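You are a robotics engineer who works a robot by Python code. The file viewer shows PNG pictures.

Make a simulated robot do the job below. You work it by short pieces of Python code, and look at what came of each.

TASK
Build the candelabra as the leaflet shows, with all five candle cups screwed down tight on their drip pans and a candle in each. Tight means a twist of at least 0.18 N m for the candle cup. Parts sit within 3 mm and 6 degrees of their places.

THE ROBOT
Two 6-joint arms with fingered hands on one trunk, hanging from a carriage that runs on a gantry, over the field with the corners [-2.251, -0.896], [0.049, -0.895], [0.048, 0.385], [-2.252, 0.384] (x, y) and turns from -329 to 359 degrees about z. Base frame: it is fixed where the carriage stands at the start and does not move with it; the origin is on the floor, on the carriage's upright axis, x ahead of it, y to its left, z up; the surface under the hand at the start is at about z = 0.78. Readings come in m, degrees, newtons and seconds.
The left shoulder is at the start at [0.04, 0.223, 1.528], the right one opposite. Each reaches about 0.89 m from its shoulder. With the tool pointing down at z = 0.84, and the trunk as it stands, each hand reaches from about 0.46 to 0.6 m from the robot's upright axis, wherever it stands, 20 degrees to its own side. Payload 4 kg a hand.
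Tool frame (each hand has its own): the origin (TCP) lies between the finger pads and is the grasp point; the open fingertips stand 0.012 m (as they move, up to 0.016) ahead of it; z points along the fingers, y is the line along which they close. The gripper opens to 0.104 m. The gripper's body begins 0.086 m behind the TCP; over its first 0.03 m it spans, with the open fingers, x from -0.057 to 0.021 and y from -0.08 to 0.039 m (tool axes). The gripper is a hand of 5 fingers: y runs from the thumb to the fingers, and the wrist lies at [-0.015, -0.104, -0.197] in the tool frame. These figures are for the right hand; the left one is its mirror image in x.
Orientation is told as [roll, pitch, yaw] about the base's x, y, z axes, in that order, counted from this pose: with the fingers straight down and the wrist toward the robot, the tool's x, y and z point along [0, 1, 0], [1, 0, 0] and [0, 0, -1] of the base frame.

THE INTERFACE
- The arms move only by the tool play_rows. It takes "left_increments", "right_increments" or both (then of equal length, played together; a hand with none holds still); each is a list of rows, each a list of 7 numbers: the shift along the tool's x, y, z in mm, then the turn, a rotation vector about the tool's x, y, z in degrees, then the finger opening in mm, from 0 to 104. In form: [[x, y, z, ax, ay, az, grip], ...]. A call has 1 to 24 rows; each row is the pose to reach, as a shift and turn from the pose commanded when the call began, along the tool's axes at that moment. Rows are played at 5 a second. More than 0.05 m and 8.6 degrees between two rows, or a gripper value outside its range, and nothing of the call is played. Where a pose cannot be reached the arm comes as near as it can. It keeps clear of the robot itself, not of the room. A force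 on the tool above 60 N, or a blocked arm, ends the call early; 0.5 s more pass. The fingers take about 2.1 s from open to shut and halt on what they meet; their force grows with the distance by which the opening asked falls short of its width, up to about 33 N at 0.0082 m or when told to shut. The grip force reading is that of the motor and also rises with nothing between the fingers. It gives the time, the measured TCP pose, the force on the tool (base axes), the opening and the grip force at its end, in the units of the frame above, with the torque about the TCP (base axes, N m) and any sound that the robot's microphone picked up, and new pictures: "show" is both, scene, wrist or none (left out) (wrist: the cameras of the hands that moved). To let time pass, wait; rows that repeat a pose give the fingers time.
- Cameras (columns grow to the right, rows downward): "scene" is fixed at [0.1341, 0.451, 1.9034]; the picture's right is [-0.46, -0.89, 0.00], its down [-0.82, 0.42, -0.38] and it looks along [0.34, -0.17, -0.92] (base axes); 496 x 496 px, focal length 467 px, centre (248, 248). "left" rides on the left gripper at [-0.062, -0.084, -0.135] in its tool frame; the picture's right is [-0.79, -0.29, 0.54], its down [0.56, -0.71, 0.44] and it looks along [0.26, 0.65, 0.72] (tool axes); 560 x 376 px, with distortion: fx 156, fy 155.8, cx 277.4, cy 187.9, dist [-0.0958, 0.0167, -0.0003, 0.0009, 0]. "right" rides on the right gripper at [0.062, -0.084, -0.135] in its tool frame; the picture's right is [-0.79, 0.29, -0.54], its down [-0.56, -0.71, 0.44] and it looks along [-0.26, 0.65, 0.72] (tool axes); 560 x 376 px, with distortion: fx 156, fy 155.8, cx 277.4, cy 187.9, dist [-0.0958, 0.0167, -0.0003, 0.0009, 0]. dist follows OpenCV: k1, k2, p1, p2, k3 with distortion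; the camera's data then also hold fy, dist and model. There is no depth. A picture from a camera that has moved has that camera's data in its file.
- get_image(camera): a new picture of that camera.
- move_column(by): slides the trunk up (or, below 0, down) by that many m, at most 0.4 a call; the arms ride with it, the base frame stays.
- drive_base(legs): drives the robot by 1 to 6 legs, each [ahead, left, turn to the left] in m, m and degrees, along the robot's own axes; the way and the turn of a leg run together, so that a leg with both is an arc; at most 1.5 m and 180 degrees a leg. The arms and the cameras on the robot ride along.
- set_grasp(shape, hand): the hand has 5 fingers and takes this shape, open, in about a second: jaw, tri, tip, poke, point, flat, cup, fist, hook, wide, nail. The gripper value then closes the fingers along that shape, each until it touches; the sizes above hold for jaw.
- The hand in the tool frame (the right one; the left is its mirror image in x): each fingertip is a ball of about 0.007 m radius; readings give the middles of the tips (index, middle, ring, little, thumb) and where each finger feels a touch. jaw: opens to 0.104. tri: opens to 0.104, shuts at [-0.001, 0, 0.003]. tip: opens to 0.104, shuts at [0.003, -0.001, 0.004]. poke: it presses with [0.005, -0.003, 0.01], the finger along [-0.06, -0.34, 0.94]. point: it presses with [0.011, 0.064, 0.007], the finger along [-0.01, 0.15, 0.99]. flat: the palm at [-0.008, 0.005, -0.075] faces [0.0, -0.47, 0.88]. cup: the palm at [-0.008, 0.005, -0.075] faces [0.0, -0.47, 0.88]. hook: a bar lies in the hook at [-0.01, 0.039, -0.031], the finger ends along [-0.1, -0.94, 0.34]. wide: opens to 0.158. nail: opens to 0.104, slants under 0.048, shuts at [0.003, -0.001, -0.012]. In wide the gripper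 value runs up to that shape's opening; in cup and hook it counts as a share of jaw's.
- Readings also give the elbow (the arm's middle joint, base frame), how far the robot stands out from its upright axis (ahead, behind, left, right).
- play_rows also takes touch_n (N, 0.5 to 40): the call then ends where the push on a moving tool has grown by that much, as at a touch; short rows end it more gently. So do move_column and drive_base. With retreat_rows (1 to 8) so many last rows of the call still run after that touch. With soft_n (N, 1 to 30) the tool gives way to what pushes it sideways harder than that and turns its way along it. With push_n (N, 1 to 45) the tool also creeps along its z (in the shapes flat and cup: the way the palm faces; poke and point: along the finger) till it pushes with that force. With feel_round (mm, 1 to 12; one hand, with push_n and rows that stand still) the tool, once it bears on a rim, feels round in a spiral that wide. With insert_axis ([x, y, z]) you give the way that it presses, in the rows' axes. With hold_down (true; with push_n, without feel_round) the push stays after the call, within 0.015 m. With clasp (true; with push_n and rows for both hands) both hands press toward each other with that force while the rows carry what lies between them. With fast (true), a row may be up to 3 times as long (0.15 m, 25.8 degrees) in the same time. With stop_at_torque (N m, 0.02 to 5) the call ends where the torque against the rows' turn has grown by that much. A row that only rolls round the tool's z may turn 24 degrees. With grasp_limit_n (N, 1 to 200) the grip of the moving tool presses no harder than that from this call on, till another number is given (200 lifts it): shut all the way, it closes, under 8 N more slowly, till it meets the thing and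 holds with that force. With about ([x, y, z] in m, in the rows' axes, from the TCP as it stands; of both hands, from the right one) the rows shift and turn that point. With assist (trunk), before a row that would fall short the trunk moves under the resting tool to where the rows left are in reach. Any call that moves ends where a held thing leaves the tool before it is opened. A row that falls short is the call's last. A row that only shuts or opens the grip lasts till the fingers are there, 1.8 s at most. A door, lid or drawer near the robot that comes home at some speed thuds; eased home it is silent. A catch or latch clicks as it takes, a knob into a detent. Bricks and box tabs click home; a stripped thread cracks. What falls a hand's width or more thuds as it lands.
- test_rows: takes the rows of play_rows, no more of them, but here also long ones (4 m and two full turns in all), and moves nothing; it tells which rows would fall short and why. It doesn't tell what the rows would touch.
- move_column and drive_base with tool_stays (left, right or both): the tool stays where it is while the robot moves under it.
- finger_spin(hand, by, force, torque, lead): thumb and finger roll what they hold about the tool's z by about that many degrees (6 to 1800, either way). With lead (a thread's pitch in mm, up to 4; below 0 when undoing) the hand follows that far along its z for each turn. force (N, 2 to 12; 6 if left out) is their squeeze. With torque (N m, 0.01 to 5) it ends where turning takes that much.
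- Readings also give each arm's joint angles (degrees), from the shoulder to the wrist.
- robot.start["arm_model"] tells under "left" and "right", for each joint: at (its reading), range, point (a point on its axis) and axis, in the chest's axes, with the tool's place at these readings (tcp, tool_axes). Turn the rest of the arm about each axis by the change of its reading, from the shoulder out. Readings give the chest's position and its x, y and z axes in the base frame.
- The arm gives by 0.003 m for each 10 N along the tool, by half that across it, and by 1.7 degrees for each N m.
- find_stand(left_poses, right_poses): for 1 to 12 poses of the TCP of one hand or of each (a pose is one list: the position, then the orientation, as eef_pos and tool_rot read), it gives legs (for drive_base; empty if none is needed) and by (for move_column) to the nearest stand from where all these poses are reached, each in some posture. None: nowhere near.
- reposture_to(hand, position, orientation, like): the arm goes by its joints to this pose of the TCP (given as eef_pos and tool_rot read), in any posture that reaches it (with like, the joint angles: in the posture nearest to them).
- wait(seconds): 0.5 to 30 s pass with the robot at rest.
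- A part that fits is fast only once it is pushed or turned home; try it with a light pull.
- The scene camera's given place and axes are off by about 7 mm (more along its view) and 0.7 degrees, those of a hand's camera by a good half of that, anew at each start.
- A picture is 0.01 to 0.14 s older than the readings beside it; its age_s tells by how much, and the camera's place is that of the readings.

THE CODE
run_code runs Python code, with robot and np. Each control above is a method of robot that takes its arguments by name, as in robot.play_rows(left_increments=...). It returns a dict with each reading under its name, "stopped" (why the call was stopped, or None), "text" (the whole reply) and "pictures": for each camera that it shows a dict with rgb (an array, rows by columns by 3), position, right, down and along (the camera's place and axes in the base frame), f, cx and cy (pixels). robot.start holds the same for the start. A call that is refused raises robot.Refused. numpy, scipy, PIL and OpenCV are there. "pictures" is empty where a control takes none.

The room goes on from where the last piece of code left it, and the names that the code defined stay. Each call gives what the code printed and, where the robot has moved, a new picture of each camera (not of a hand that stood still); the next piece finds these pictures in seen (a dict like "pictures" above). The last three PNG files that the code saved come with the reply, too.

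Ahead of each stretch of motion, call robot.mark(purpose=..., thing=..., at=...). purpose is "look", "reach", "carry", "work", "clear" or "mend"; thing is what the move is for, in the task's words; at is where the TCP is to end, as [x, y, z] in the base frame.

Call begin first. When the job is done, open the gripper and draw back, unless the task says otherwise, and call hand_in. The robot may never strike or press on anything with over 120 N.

Request:
begin()

```text
The code runs in /workdir/runs/start0.
time_s: 0.0
left_eef_pos: [0.3586, 0.3899, 1.077]
left_tool_rot: [0.0, 0.0, -0.1]
left_force: [-0.6, 0.4, -0.1]
left_moment: [0.0, -0.01, -0.02]
left_finger_gap: 0.1035
left_grasp_force: 0.0
left_shape: jaw
left_fingertips: [[-0.0105, 0.0587, 0.0031], [0.0101, 0.059, 0.0036], [0.0311, 0.0597, 0.0], [0.0544, 0.055, -0.0184], [0.0, -0.0594, 0.0021]]
left_joint angles: [-29.7, 42.2, 0.0, 125.4, 19.0, -54.6, 28.5]
left_elbow: [-0.058, 0.4538, 1.2902]
right_eef_pos: [0.6226, -0.0029, 0.9877]
right_tool_rot: [0.0, 0.1, 0.0]
right_force: [0.3, 0.2, -0.8]
right_moment: [-0.01, -0.01, 0.0]
right_finger_gap: 0.1037
right_grasp_force: 0.0
right_shape: jaw
right_fingertips: [[0.0113, 0.0579, 0.004], [-0.0098, 0.0592, 0.0037], [-0.0314, 0.0592, -0.0007], [-0.0549, 0.055, -0.0175], [0.0003, -0.0583, 0.0026]]
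right_joint angles: [29.3, -15.2, 0.0, 54.0, 159.5, 47.9, -168.0]
right_elbow: [0.2257, -0.1317, 1.2514]
trunk travel left (down, up): [-0.781, 0.019]
robot x, y, heading: [0.0001, 0.001, 0.1]
stands out: [0.699, 0.13, 0.533, 0.291]
chest position: [-0.0006, -0.0006, 1.5275]
chest axes: [[1.0, 0.0, 0.0], [0.0, 1.0, 0.0], [0.0, 0.0, 1.0]]
at 0 s; pictures: scene, right, left
```

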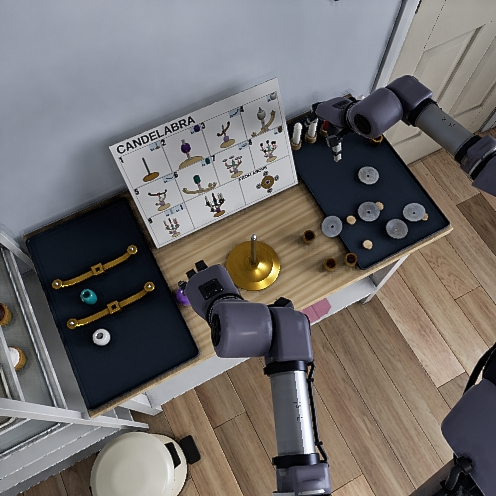

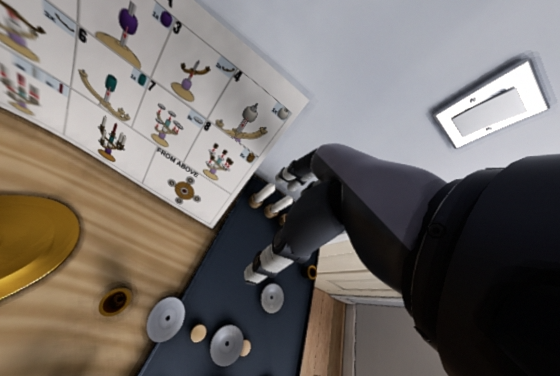

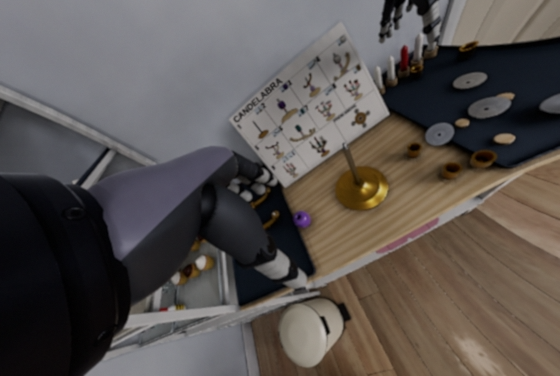

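```python
from PIL import Image
import cv2, json
print(robot.start.keys())
for k,v in robot.start.items():
    if k not in('pictures','text'): print(k, v)
for c,p in robot.start['pictures'].items():
    print(c,{k:v for k,v in p.items() if k!='rgb'})
def save(rgb,name,box=None,s=3):
    im=Image.fromarray(rgb)
    if box: im=im.crop(box)
    im=im.resize((int(im.width*s),int(im.height*s)),Image.LANCZOS); im.save(name)
P0=robot.start['pictures']
save(P0['scene']['rgb'],'a.png',(100,70,310,255),6)
save(P0['scene']['rgb'],'b.png',(270,90,470,290),6)
save(P0['right']['rgb'],'c.png',(0,0,320,240),4)
```

```text
dict_keys(['stopped', 'text', 'time_s', 'left_eef_pos', 'left_tool_rot', 'left_force', 'left_moment', 'left_finger_gap', 'left_grasp_force', 'left_shape', 'left_fingertips', 'left_joint angles', 'left_elbow', 'right_eef_pos', 'right_tool_rot', 'right_force', 'right_moment', 'right_finger_gap', 'right_grasp_force', 'right_shape', 'right_fingertips', 'right_joint angles', 'right_elbow', 'trunk travel left (down, up)', 'robot x, y, heading', 'stands out', 'chest position', 'chest axes', 'pictures', 'arm_model'])
stopped None
time_s 0.0
left_eef_pos [0.3586, 0.3899, 1.077]
left_tool_rot [0.0, 0.0, -0.1]
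left_force [-0.6, 0.4, -0.1]
left_moment [0.0, -0.01, -0.02]
left_finger_gap 0.1035
left_grasp_force 0.0
left_shape jaw
left_fingertips [[-0.0105, 0.0587, 0.0031], [0.0101, 0.059, 0.0036], [0.0311, 0.0597, 0.0], [0.0544, 0.055, -0.0184], [0.0, -0.0594, 0.0021]]
left_joint angles [-29.7, 42.2, 0.0, 125.4, 19.0, -54.6, 28.5]
left_elbow [-0.058, 0.4538, 1.2902]
right_eef_pos [0.6226, -0.0029, 0.9877]
right_tool_rot [0.0, 0.1, 0.0]
right_force [0.3, 0.2, -0.8]
right_moment [-0.01, -0.01, 0.0]
right_finger_gap 0.1037
right_grasp_force 0.0
right_shape jaw
right_fingertips [[0.0113, 0.0579, 0.004], [-0.0098, 0.0592, 0.0037], [-0.0314, 0.0592, -0.0007], [-0.0549, 0.055, -0.0175], [0.0003, -0.0583, 0.0026]]
right_joint angles [29.3, -15.2, 0.0, 54.0, 159.5, 47.9, -168.0]
right_elbow [0.2257, -0.1317, 1.2514]
trunk travel left (down, up) [-0.781, 0.019]
robot x, y, heading [0.0001, 0.001, 0.1]
stands out [0.699, 0.13, 0.533, 0.291]
chest position [-0.0006, -0.0006, 1.5275]
chest axes [[1.0, 0.0, 0.0], [0.0, 1.0, 0.0], [0.0, 0.0, 1.0]]
arm_model {'left': {'at': [-29.73, 42.16, 0.0, 125.36, 19.0, -54.56, 28.46], 'range': [[-66.0, 170.0], [-23.0, 147.0], [0.0, 0.0], [2.0, 144.0], [-164.0, 164.0], [-115.0, 115.0], [-172.0, 172.0]], 'point': [[0.04, 0.1523, 0.0], [0.04, 0.223, 0.0], [0.0021, 0.2923, -0.0664], [-0.0602, 0.454, -0.2365], [0.037, 0.4321, -0.2643], [0.2542, 0.4056, -0.253], [0.2873, 0.4056, -0.2969]], 'axis': [[0.0, -1.0, 0.0], [0.8684, 0.0, -0.4958], [0.0, 0.0, 0.0], [-0.3328, -0.7413, -0.5829], [-0.9209, 0.3884, 0.0319], [-0.3807, -0.8791, -0.2867], [-0.6018, 0.0001, 0.7986]], 'slides': [False, False, False, False, False, False, False], 'tcp': [0.3587, 0.3906, -0.4502], 'tool_axes': [[0.0001, 1.0, -0.0001], [1.0, -0.0001, 0.0], [0.0, -0.0001, -1.0]]}, 'right': {'at': [29.31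, -15.23, 0.0, 54.05, 159.48, 47.95, -168.01], 'range': [[-66.0, 170.0], [-23.0, 147.0], [0.0, 0.0], [2.0, 144.0], [-164.0, 164.0], [-115.0, 115.0], [-172.0, 172.0]], 'point': [[0.04, -0.1524, 0.0], [0.04, -0.223, 0.0], [0.0888, -0.1959, -0.0868], [0.2289, -0.1326, -0.2747], [0.3222, -0.1109, -0.3137], [0.5183, -0.0173, -0.342], [0.5514, -0.0174, -0.386]], 'axis': [[0.0, -1.0, 0.0], [-0.872, 0.0, -0.4895], [0.0, 0.0, 0.0], [0.1286, -0.9649, -0.229], [0.9832, 0.1542, -0.0977], [-0.1658, 0.9782, -0.1251], [0.6019, -0.0001, -0.7986]], 'slides': [False, False, False, False, False, False, False], 'tcp': [0.6228, -0.0024, -0.5393], 'tool_axes': [[0.0, 1.0, -0.0001], [1.0, 0.0, 0.0001], [0.0001, -0.0001, -1.0]]}}
scene {'position': array([0.1341, 0.451 , 1.9034]), 'right': array([-0.4573, -0.8893,  0.    ]), 'down': array([-0.8222,  0.4228, -0.3811]), 'along': array([ 0.339 , -0.1743, -0.9245]), 'f': 466.7, 'cx': 248.0, 'cy': 248.0, 'age_s': 0.043}
right {'position': array([0.5396, 0.0594, 1.1209]), 'right': array([ 0.2897, -0.7897,  0.5407]), 'down': array([-0.7057, -0.5579, -0.4367]), 'along': array([ 0.6465, -0.2551, -0.719 ]), 'f': 156.0, 'cx': 277.4, 'cy': 187.9, 'fy': 155.8, 'dist': array([-0.0958,  0.0167, -0.0003,  0.0009,  0.    ]), 'model': 'radial', 'age_s': 0.042}
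left {'position': array([0.2729, 0.3301, 1.2154]), 'right': array([-0.2898, -0.7885, -0.5425]), 'down': array([-0.706 ,  0.5588, -0.435 ]), 'along': array([ 0.6461,  0.2569, -0.7187]), 'f': 156.0, 'cx': 277.4, 'cy': 187.9, 'fy': 155.8, 'dist': array([-0.0958,  0.0167, -0.0003,  0.0009,  0.    ]), 'model': 'radial', 'age_s': 0.042}
at 0 s; pictures: a.png, b.png, c.png
```

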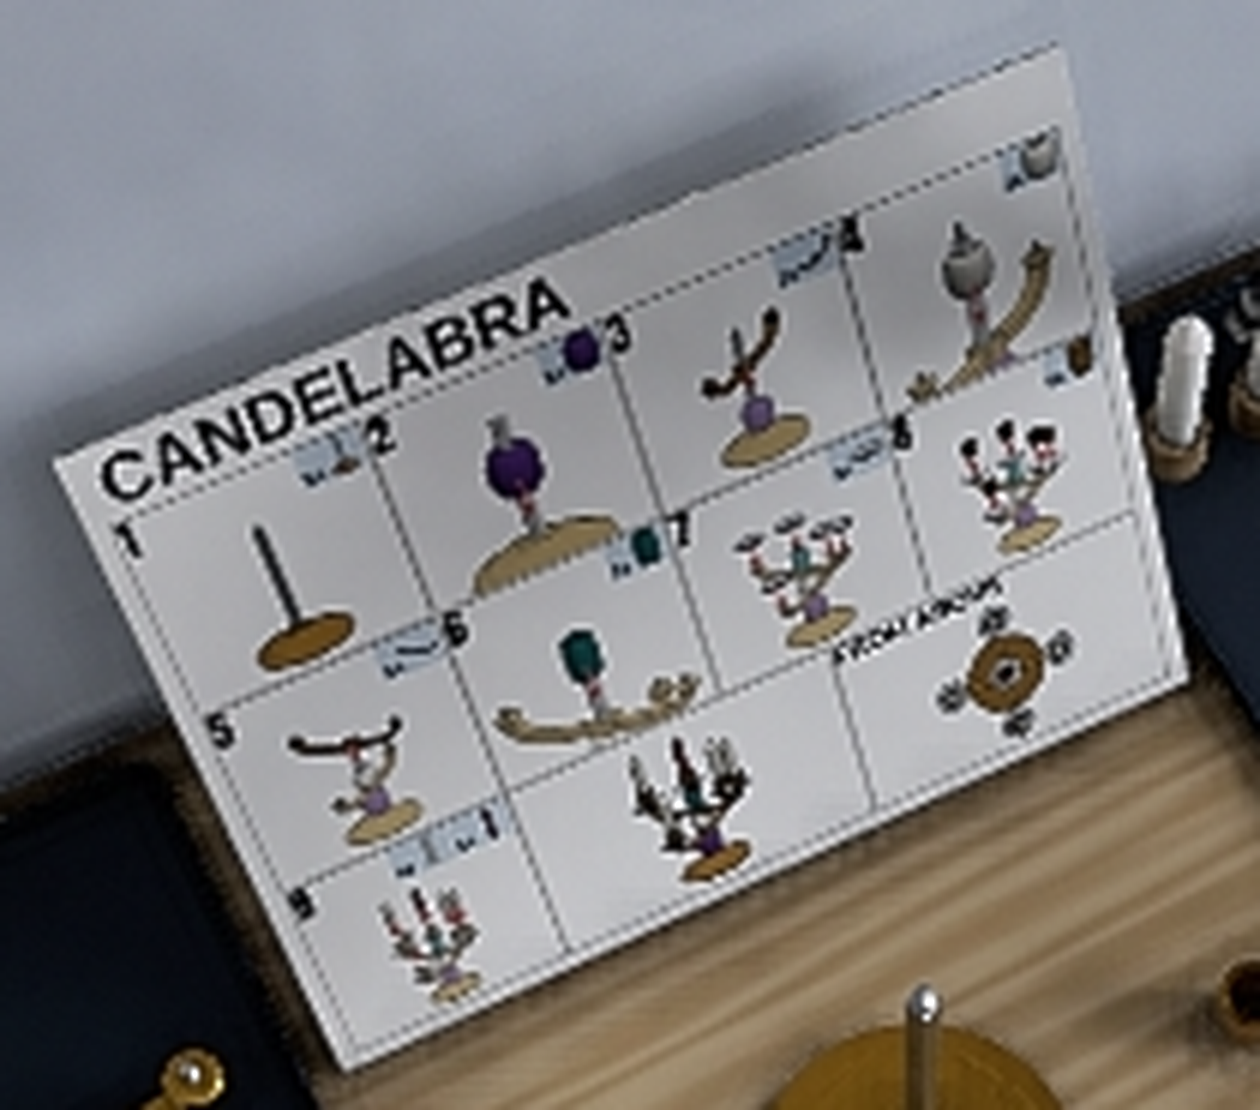

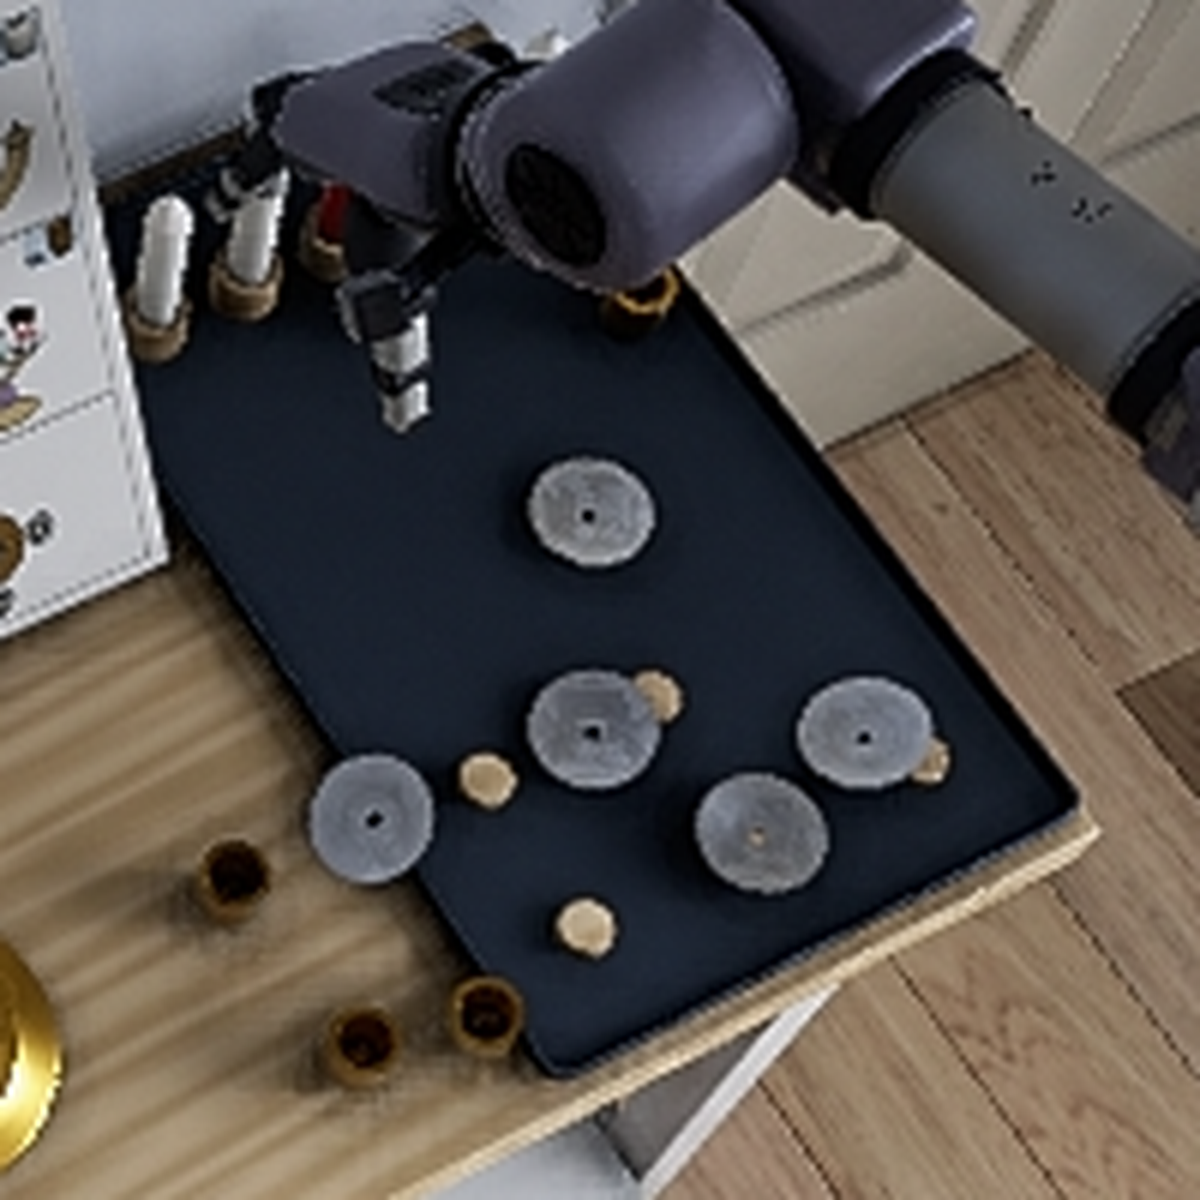

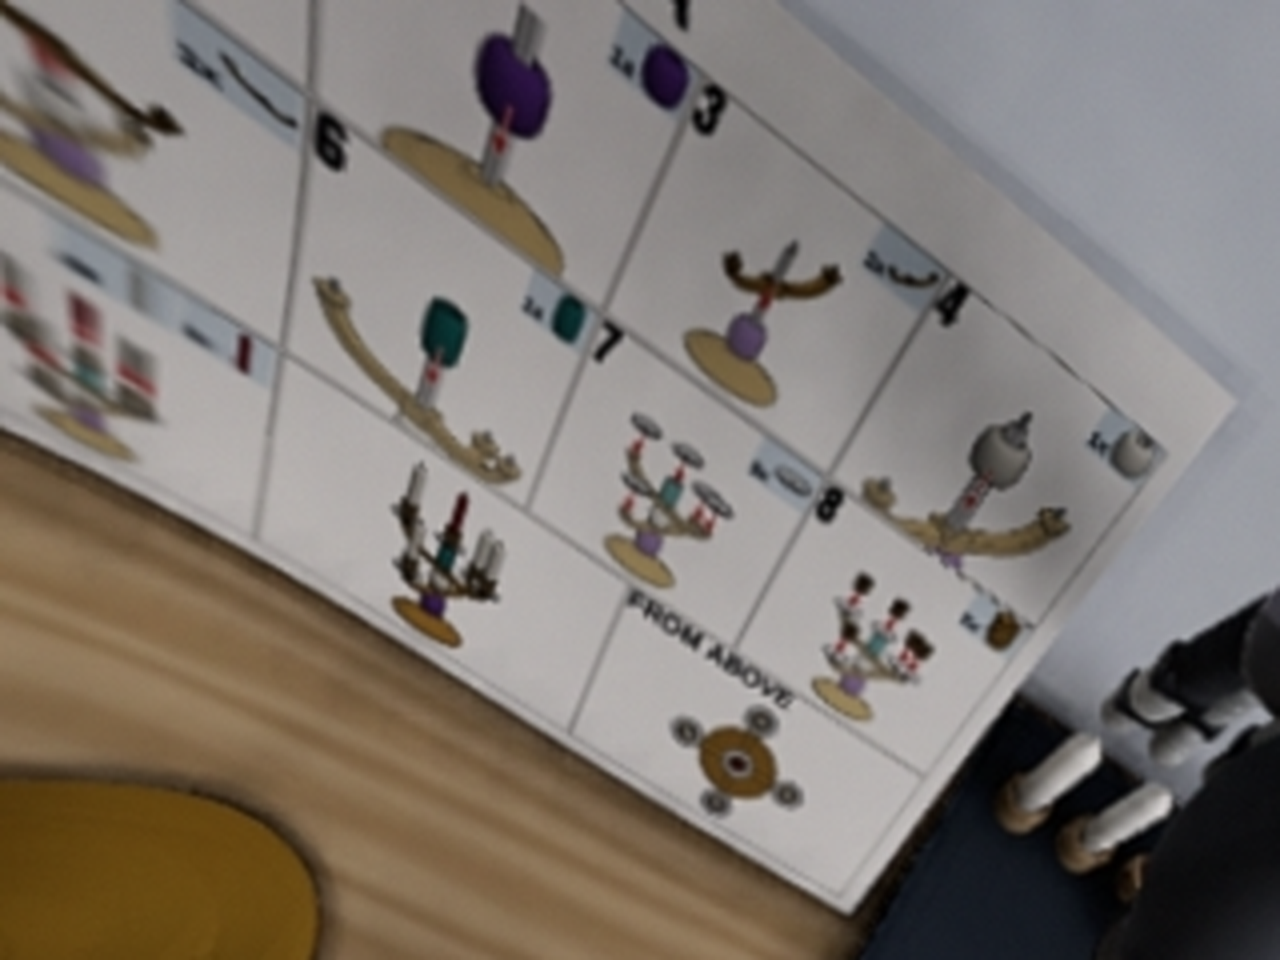

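```python
def avg(cam,n=6):
    ims=[];
    for i in range(n):
        r=robot.get_image(camera=cam)
        p=r['pictures'][cam]; ims.append(p['rgb'].astype(float))
    q=dict(p); q['rgb']=np.clip(np.mean(ims,0),0,255).astype(np.uint8)
    return q
S0=avg('scene'); L0=avg('left'); R0=avg('right')
save(S0['rgb'],'a.png',(20,190,220,400),6)
save(S0['rgb'],'b.png',(170,200,380,330),6)
save(L0['rgb'],'c.png',(220,0,560,260),4)
```

```text
at 0 s; pictures: a.png, b.png, c.png
```

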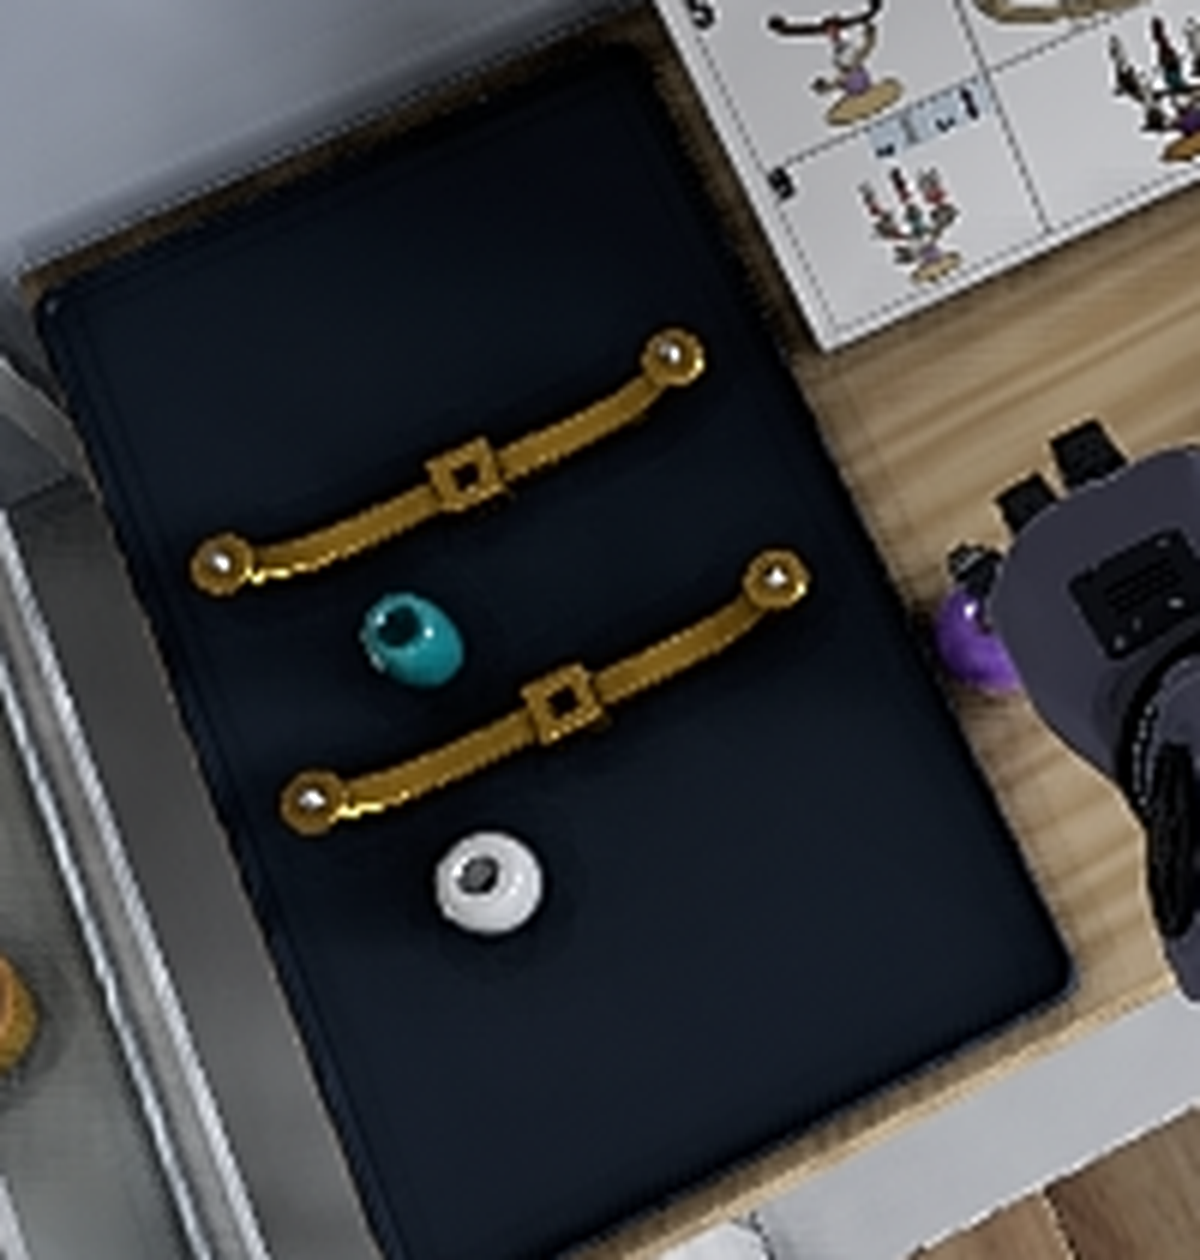

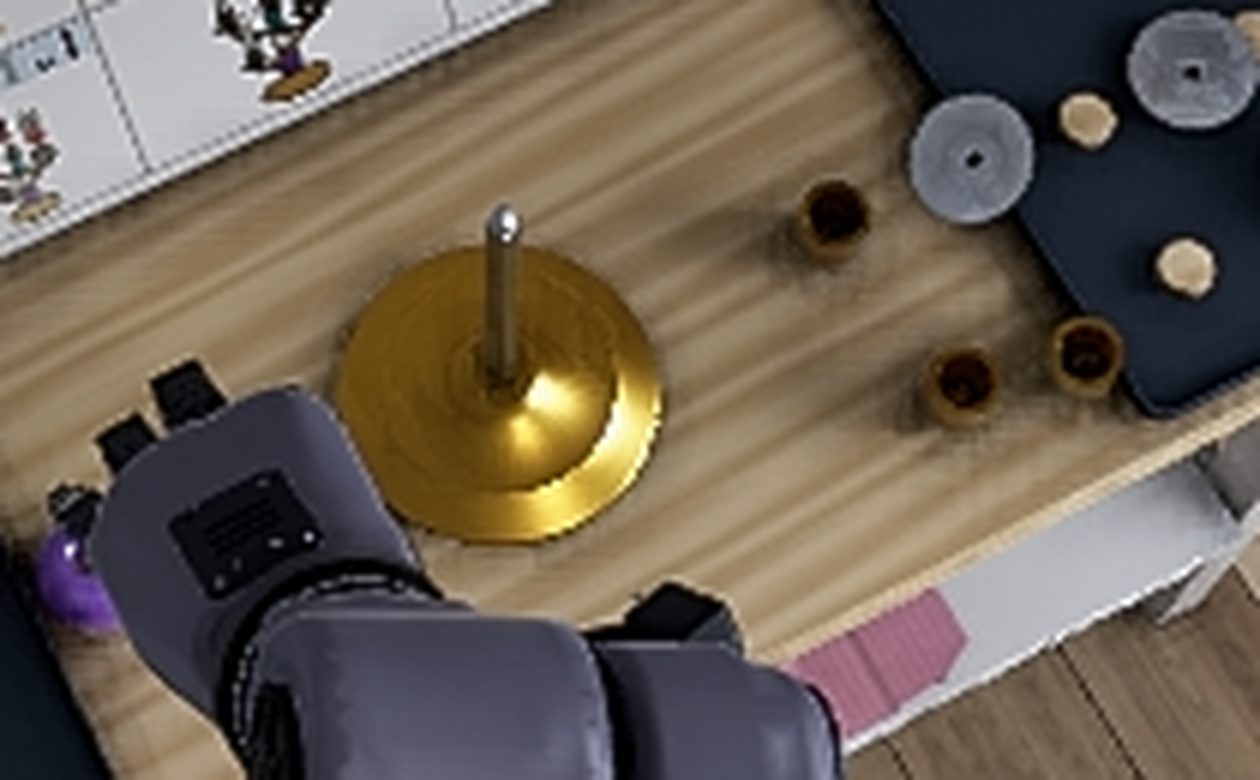

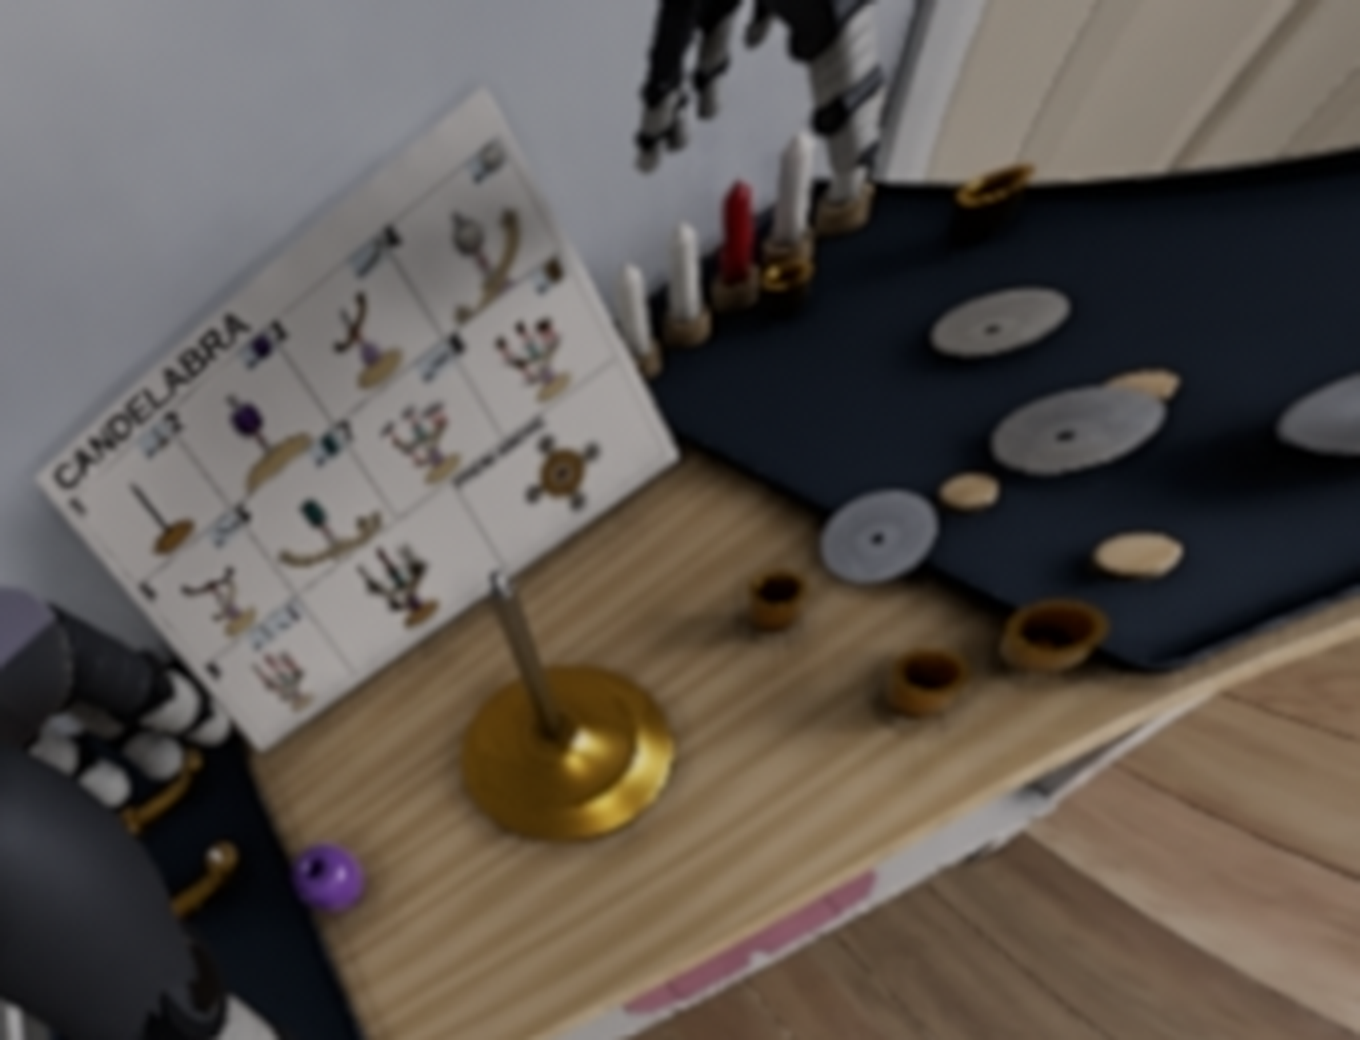

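```python
from scipy.spatial.transform import Rotation as Rot
from scipy.optimize import least_squares
def KD(p):
    K=np.array([[p['f'],0,p['cx']],[0,p.get('fy',p['f']),p['cy']],[0,0,1.]])
    return K,np.array(p.get('dist',np.zeros(5)),float)
def Rc(p): 
    M=np.array([p['right'],p['down'],p['along']],float)
    u,s,vt=np.linalg.svd(M); return u@vt
def proj(p,X):
    X=np.atleast_2d(np.array(X,float)); K,D=KD(p)
    c=(X-p['position'])@Rc(p).T
    x=c[:,0]/c[:,2]; y=c[:,1]/c[:,2]; r2=x*x+y*y
    k=1+D[0]*r2+D[1]*r2*r2+D[4]*r2**3
    xd=x*k+2*D[2]*x*y+D[3]*(r2+2*x*x); yd=y*k+D[2]*(r2+2*y*y)+2*D[3]*x*y
    return np.c_[K[0,0]*xd+K[0,2],K[1,1]*yd+K[1,2]]
def ray(p,u,v):
    K,D=KD(p)
    xd=(u-K[0,2])/K[0,0]; yd=(v-K[1,2])/K[1,1]
    def f(q):
        x,y=q; r2=x*x+y*y;k=1+D[0]*r2+D[1]*r2*r2
        return [x*k+2*D[2]*x*y+D[3]*(r2+2*x*x)-xd, y*k+D[2]*(r2+2*y*y)+2*D[3]*x*y-yd]
    q=least_squares(f,[xd,yd]).x if np.any(D) else [xd,yd]
    d=Rc(p).T@np.array([q[0],q[1],1.]); return d/np.linalg.norm(d)
def onz(p,u,v,z):
    d=ray(p,u,v); o=np.array(p['position']); return o+d*(z-o[2])/d[2]
def tri(*obs):
    A=np.zeros((3,3)); b=np.zeros(3)
    for p,u,v in obs:
        d=ray(p,u,v); M=np.eye(3)-np.outer(d,d); A+=M; b+=M@p['position']
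    X=np.linalg.solve(A,b)
    return X,[np.round(proj(p,X)[0]-[u,v],1) for p,u,v in obs]
def ortho(p,x0,x1,y0,y1,z,res=0.0005):
    # picture: up = +x, left = +y
    xs=np.arange(x1,x0,-res); ys=np.arange(y1,y0,-res)
    XX,YY=np.meshgrid(xs,ys,indexing='ij')
    uv=proj(p,np.c_[XX.ravel(),YY.ravel(),np.full(XX.size,z)]).astype(np.float32)
    return cv2.remap(p['rgb'],uv[:,0].reshape(XX.shape),uv[:,1].reshape(XX.shape),cv2.INTER_CUBIC)
def gridded(im,x0,x1,y0,y1,res,step=0.05):
    im=im.copy()
    for x in np.arange(np.ceil(x0/step)*step,x1,step):
        r=int(round((x1-x)/res)); cv2.line(im,(0,r),(im.shape[1],r),(0,255,0),1); cv2.putText(im,'%.3f'%x,(2,r-2),0,0.45,(255,255,0),1)
    for y in np.arange(np.ceil(y0/step)*step,y1,step):
        c=int(round((y1-y)/res)); cv2.line(im,(c,0),(c,im.shape[0]),(0,255,0),1); cv2.putText(im,'%.3f'%y,(c+2,12),0,0.45,(255,255,0),1)
    return im
def so(p,name,x0,x1,y0,y1,z,res=0.0005,step=0.05,gamma=1):
    im=ortho(p,x0,x1,y0,y1,z,res)
    if gamma!=1: im=(255*(im/255.)**gamma).astype(np.uint8)
    Image.fromarray(gridded(im,x0,x1,y0,y1,res,step)).save(name)
so(S0,'a.png',0.25,0.85,-0.3,0.8,0.78,0.0008)
so(R0,'b.png',0.25,0.85,-0.3,0.4,0.78,0.0006,gamma=0.7)
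save(R0['rgb'],'c.png',(80,150,340,376),5)
```

```text
at 0 s; pictures: a.png, b.png, c.png
```

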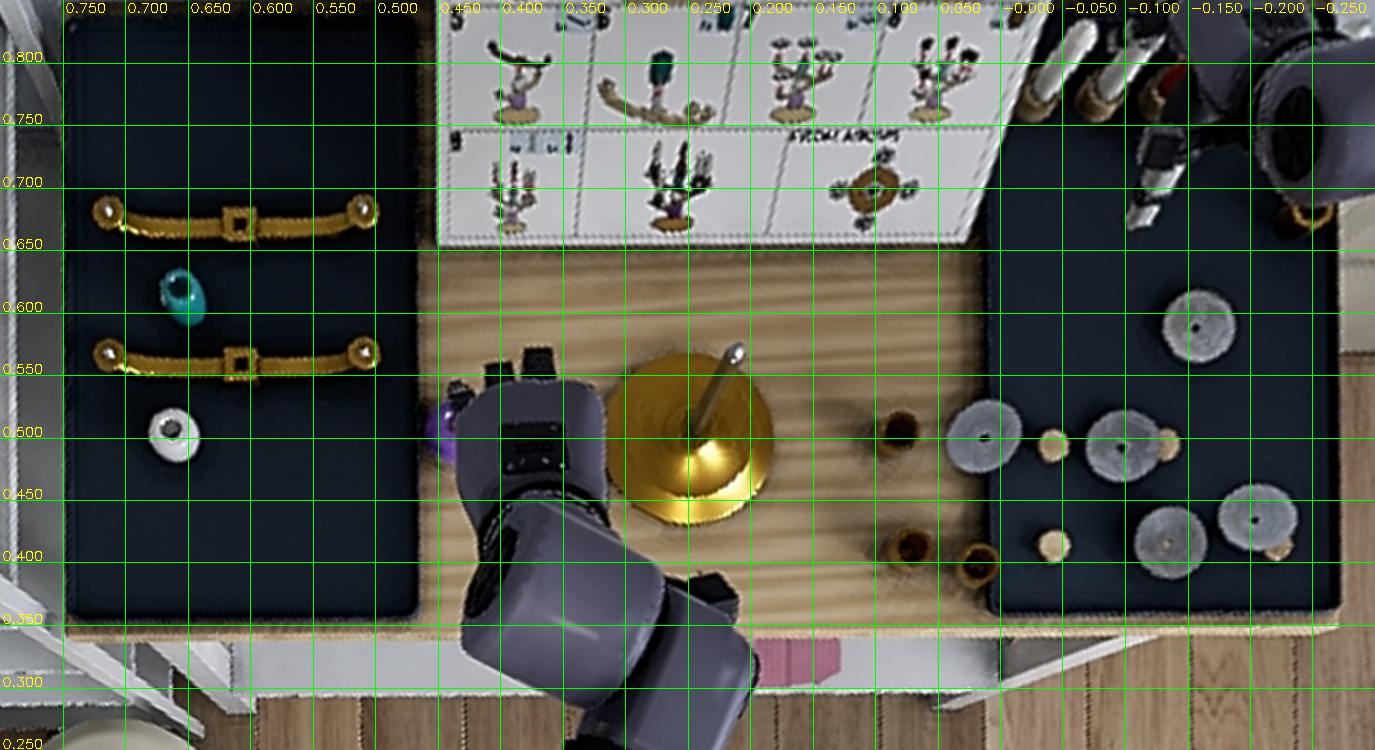

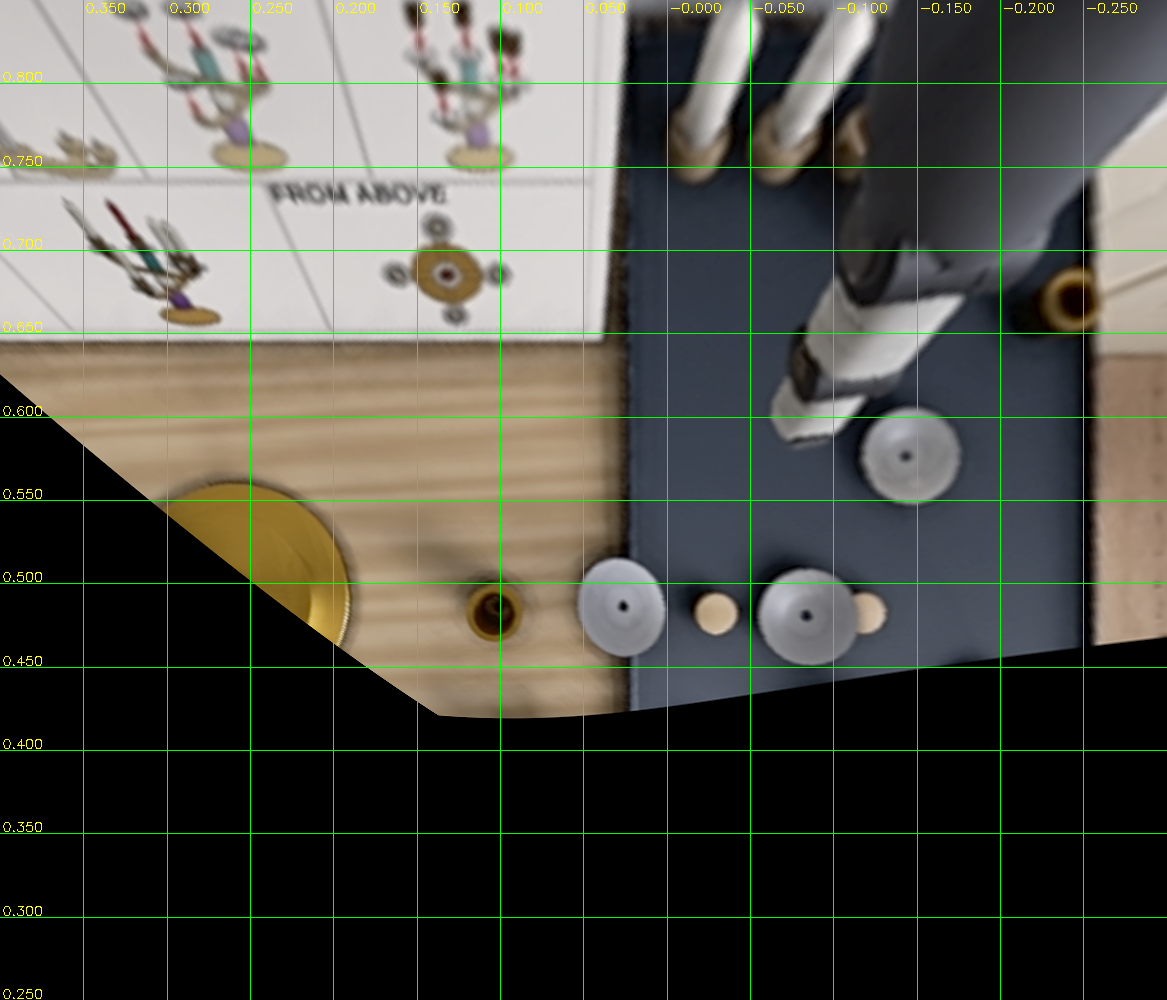

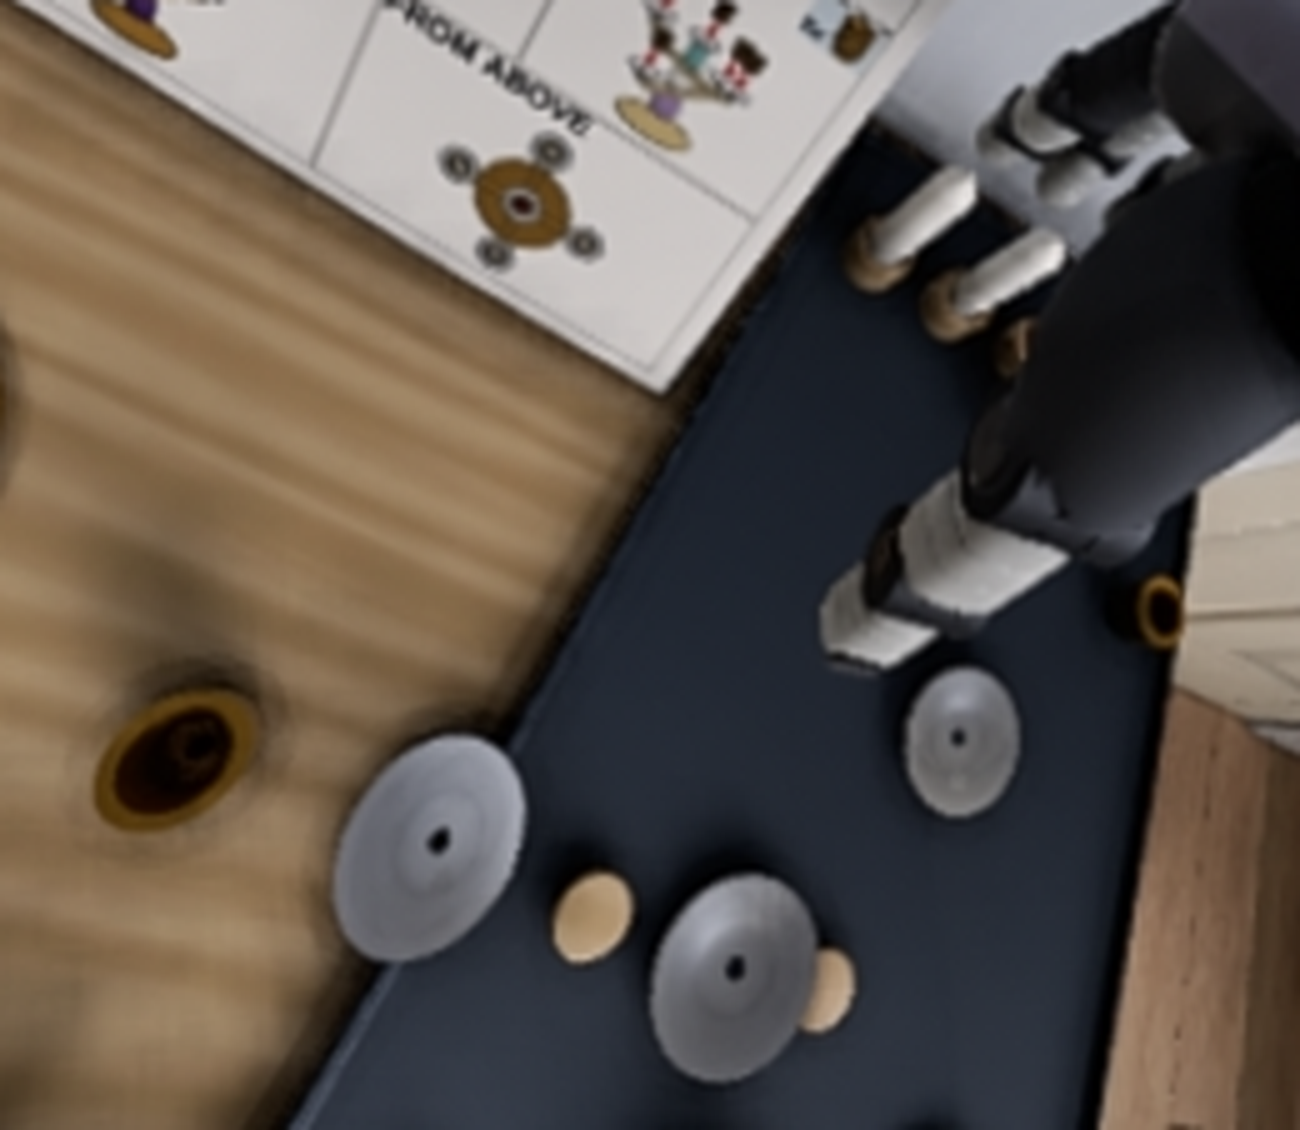

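```python
AM=robot.start['arm_model']
JI=[0,1,3,4,5,6]
R_ZERO=np.array([[0,1,0],[1,0,0],[0,0,-1.]])  # columns: tool axes in base
def rpy2R(rpy): return Rot.from_euler('xyz',rpy,degrees=True).as_matrix()@R_ZERO
def R2rpy(R): return Rot.from_matrix(R@R_ZERO.T).as_euler('xyz',degrees=True)
def rotm(a,t):
    a=np.asarray(a,float); a=a/np.linalg.norm(a); K=np.array([[0,-a[2],a[1]],[a[2],0,-a[0]],[-a[1],a[0],0]])
    return np.eye(3)+np.sin(t)*K+(1-np.cos(t))*K@K
def fk(h,q,full=False):
    m=AM[h]; R=np.eye(3); t=np.zeros(3); pts=[];axs=[]
    for j in JI:
        p=np.array(m['point'][j]); a=np.array(m['axis'][j])
        pts.append(R@p+t); axs.append(R@a)
        Rj=rotm(a,np.radians(q[j]-m['at'][j]))
        t=t+R@(p-Rj@p); R=R@Rj
    P=R@np.array(m['tcp'])+t; Rt=R@np.array(m['tool_axes']).T
    return (P,Rt,np.array(pts),np.array(axs)) if full else (P,Rt)
def ik(h,P,R,q0,chest,head=0,it=60):
    Rz=rotm([0,0,1],np.radians(head)); P=Rz.T@(np.array(P)-chest); R=Rz.T@R
    q=np.array(q0,float); rg=np.array(AM[h]['range'])
    for i in range(it):
        p,r,pts,axs=fk(h,q,True)
        e=np.r_[P-p,0.2*Rot.from_matrix(R@r.T).as_rotvec()]
        if np.linalg.norm(e)<2e-5: break
        J=np.r_[np.cross(axs,p-pts).T,0.2*axs.T]
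        dq=np.linalg.solve(J.T@J+1e-5*np.eye(6),J.T@e)
        s=np.abs(dq).max()
        if s>0.3: dq*=0.3/s
        q[JI]+=np.degrees(dq); q=np.clip(q,rg[:,0],rg[:,1])
    return q,np.linalg.norm(e)
def margin(h,q):
    rg=np.array(AM[h]['range']); return min(min(q[j]-rg[j,0],rg[j,1]-q[j]) for j in JI)
st=robot.start
qL=np.array(st['left_joint angles']); qR=np.array(st['right_joint angles'])
print(fk('left',qL)); print(fk('right',qR))
rng=np.random.default_rng(0)
def allik(h,P,R,chest,head=0,n=30):
    rg=np.array(AM[h]['range']); out=[]
    for i in range(n):
        q,e=ik(h,P,R,rng.uniform(rg[:,0],rg[:,1]),chest,head)
        if e<1e-3 and not any(np.abs(q-o).max()<3 for o in out): out.append(q)
    return out
ch=np.array([0,0,1.5275])
print([np.round(q) for q in allik('right',st['right_eef_pos'],rpy2R([0,0,0]),ch)])
print([np.round(q) for q in allik('left',st['left_eef_pos'],rpy2R([0,0,0]),ch)])
# rod top
save(S0['rgb'],'a.png',(235,225,275,285),20)
save(L0['rgb'],'b.png',(330,135,395,215),14)
```

```text
(array([ 0.35896857,  0.39059115, -0.44976178]), array([[ 9.52575350e-05,  9.99999909e-01,  4.27332066e-04],
       [ 9.99999998e-01, -9.53086912e-05,  1.19695814e-04],
       [ 1.19736532e-04,  4.27310659e-04, -9.99999907e-01]]))
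(array([ 0.62267385, -0.00263345, -0.53973465]), array([[ 1.21082029e-04,  9.99999991e-01, -1.16788831e-04],
       [ 9.99999995e-01, -1.21100879e-04, -7.57744595e-05],
       [-7.57886001e-05, -1.16779653e-04, -1.00000000e+00]]))
[]
[array([-30.,  42.,   0., 125.,  19., -55.,  28.]), array([ -29.,   70.,    0.,  114., -142.,   39., -143.])]
at 0 s; pictures: a.png, b.png
```

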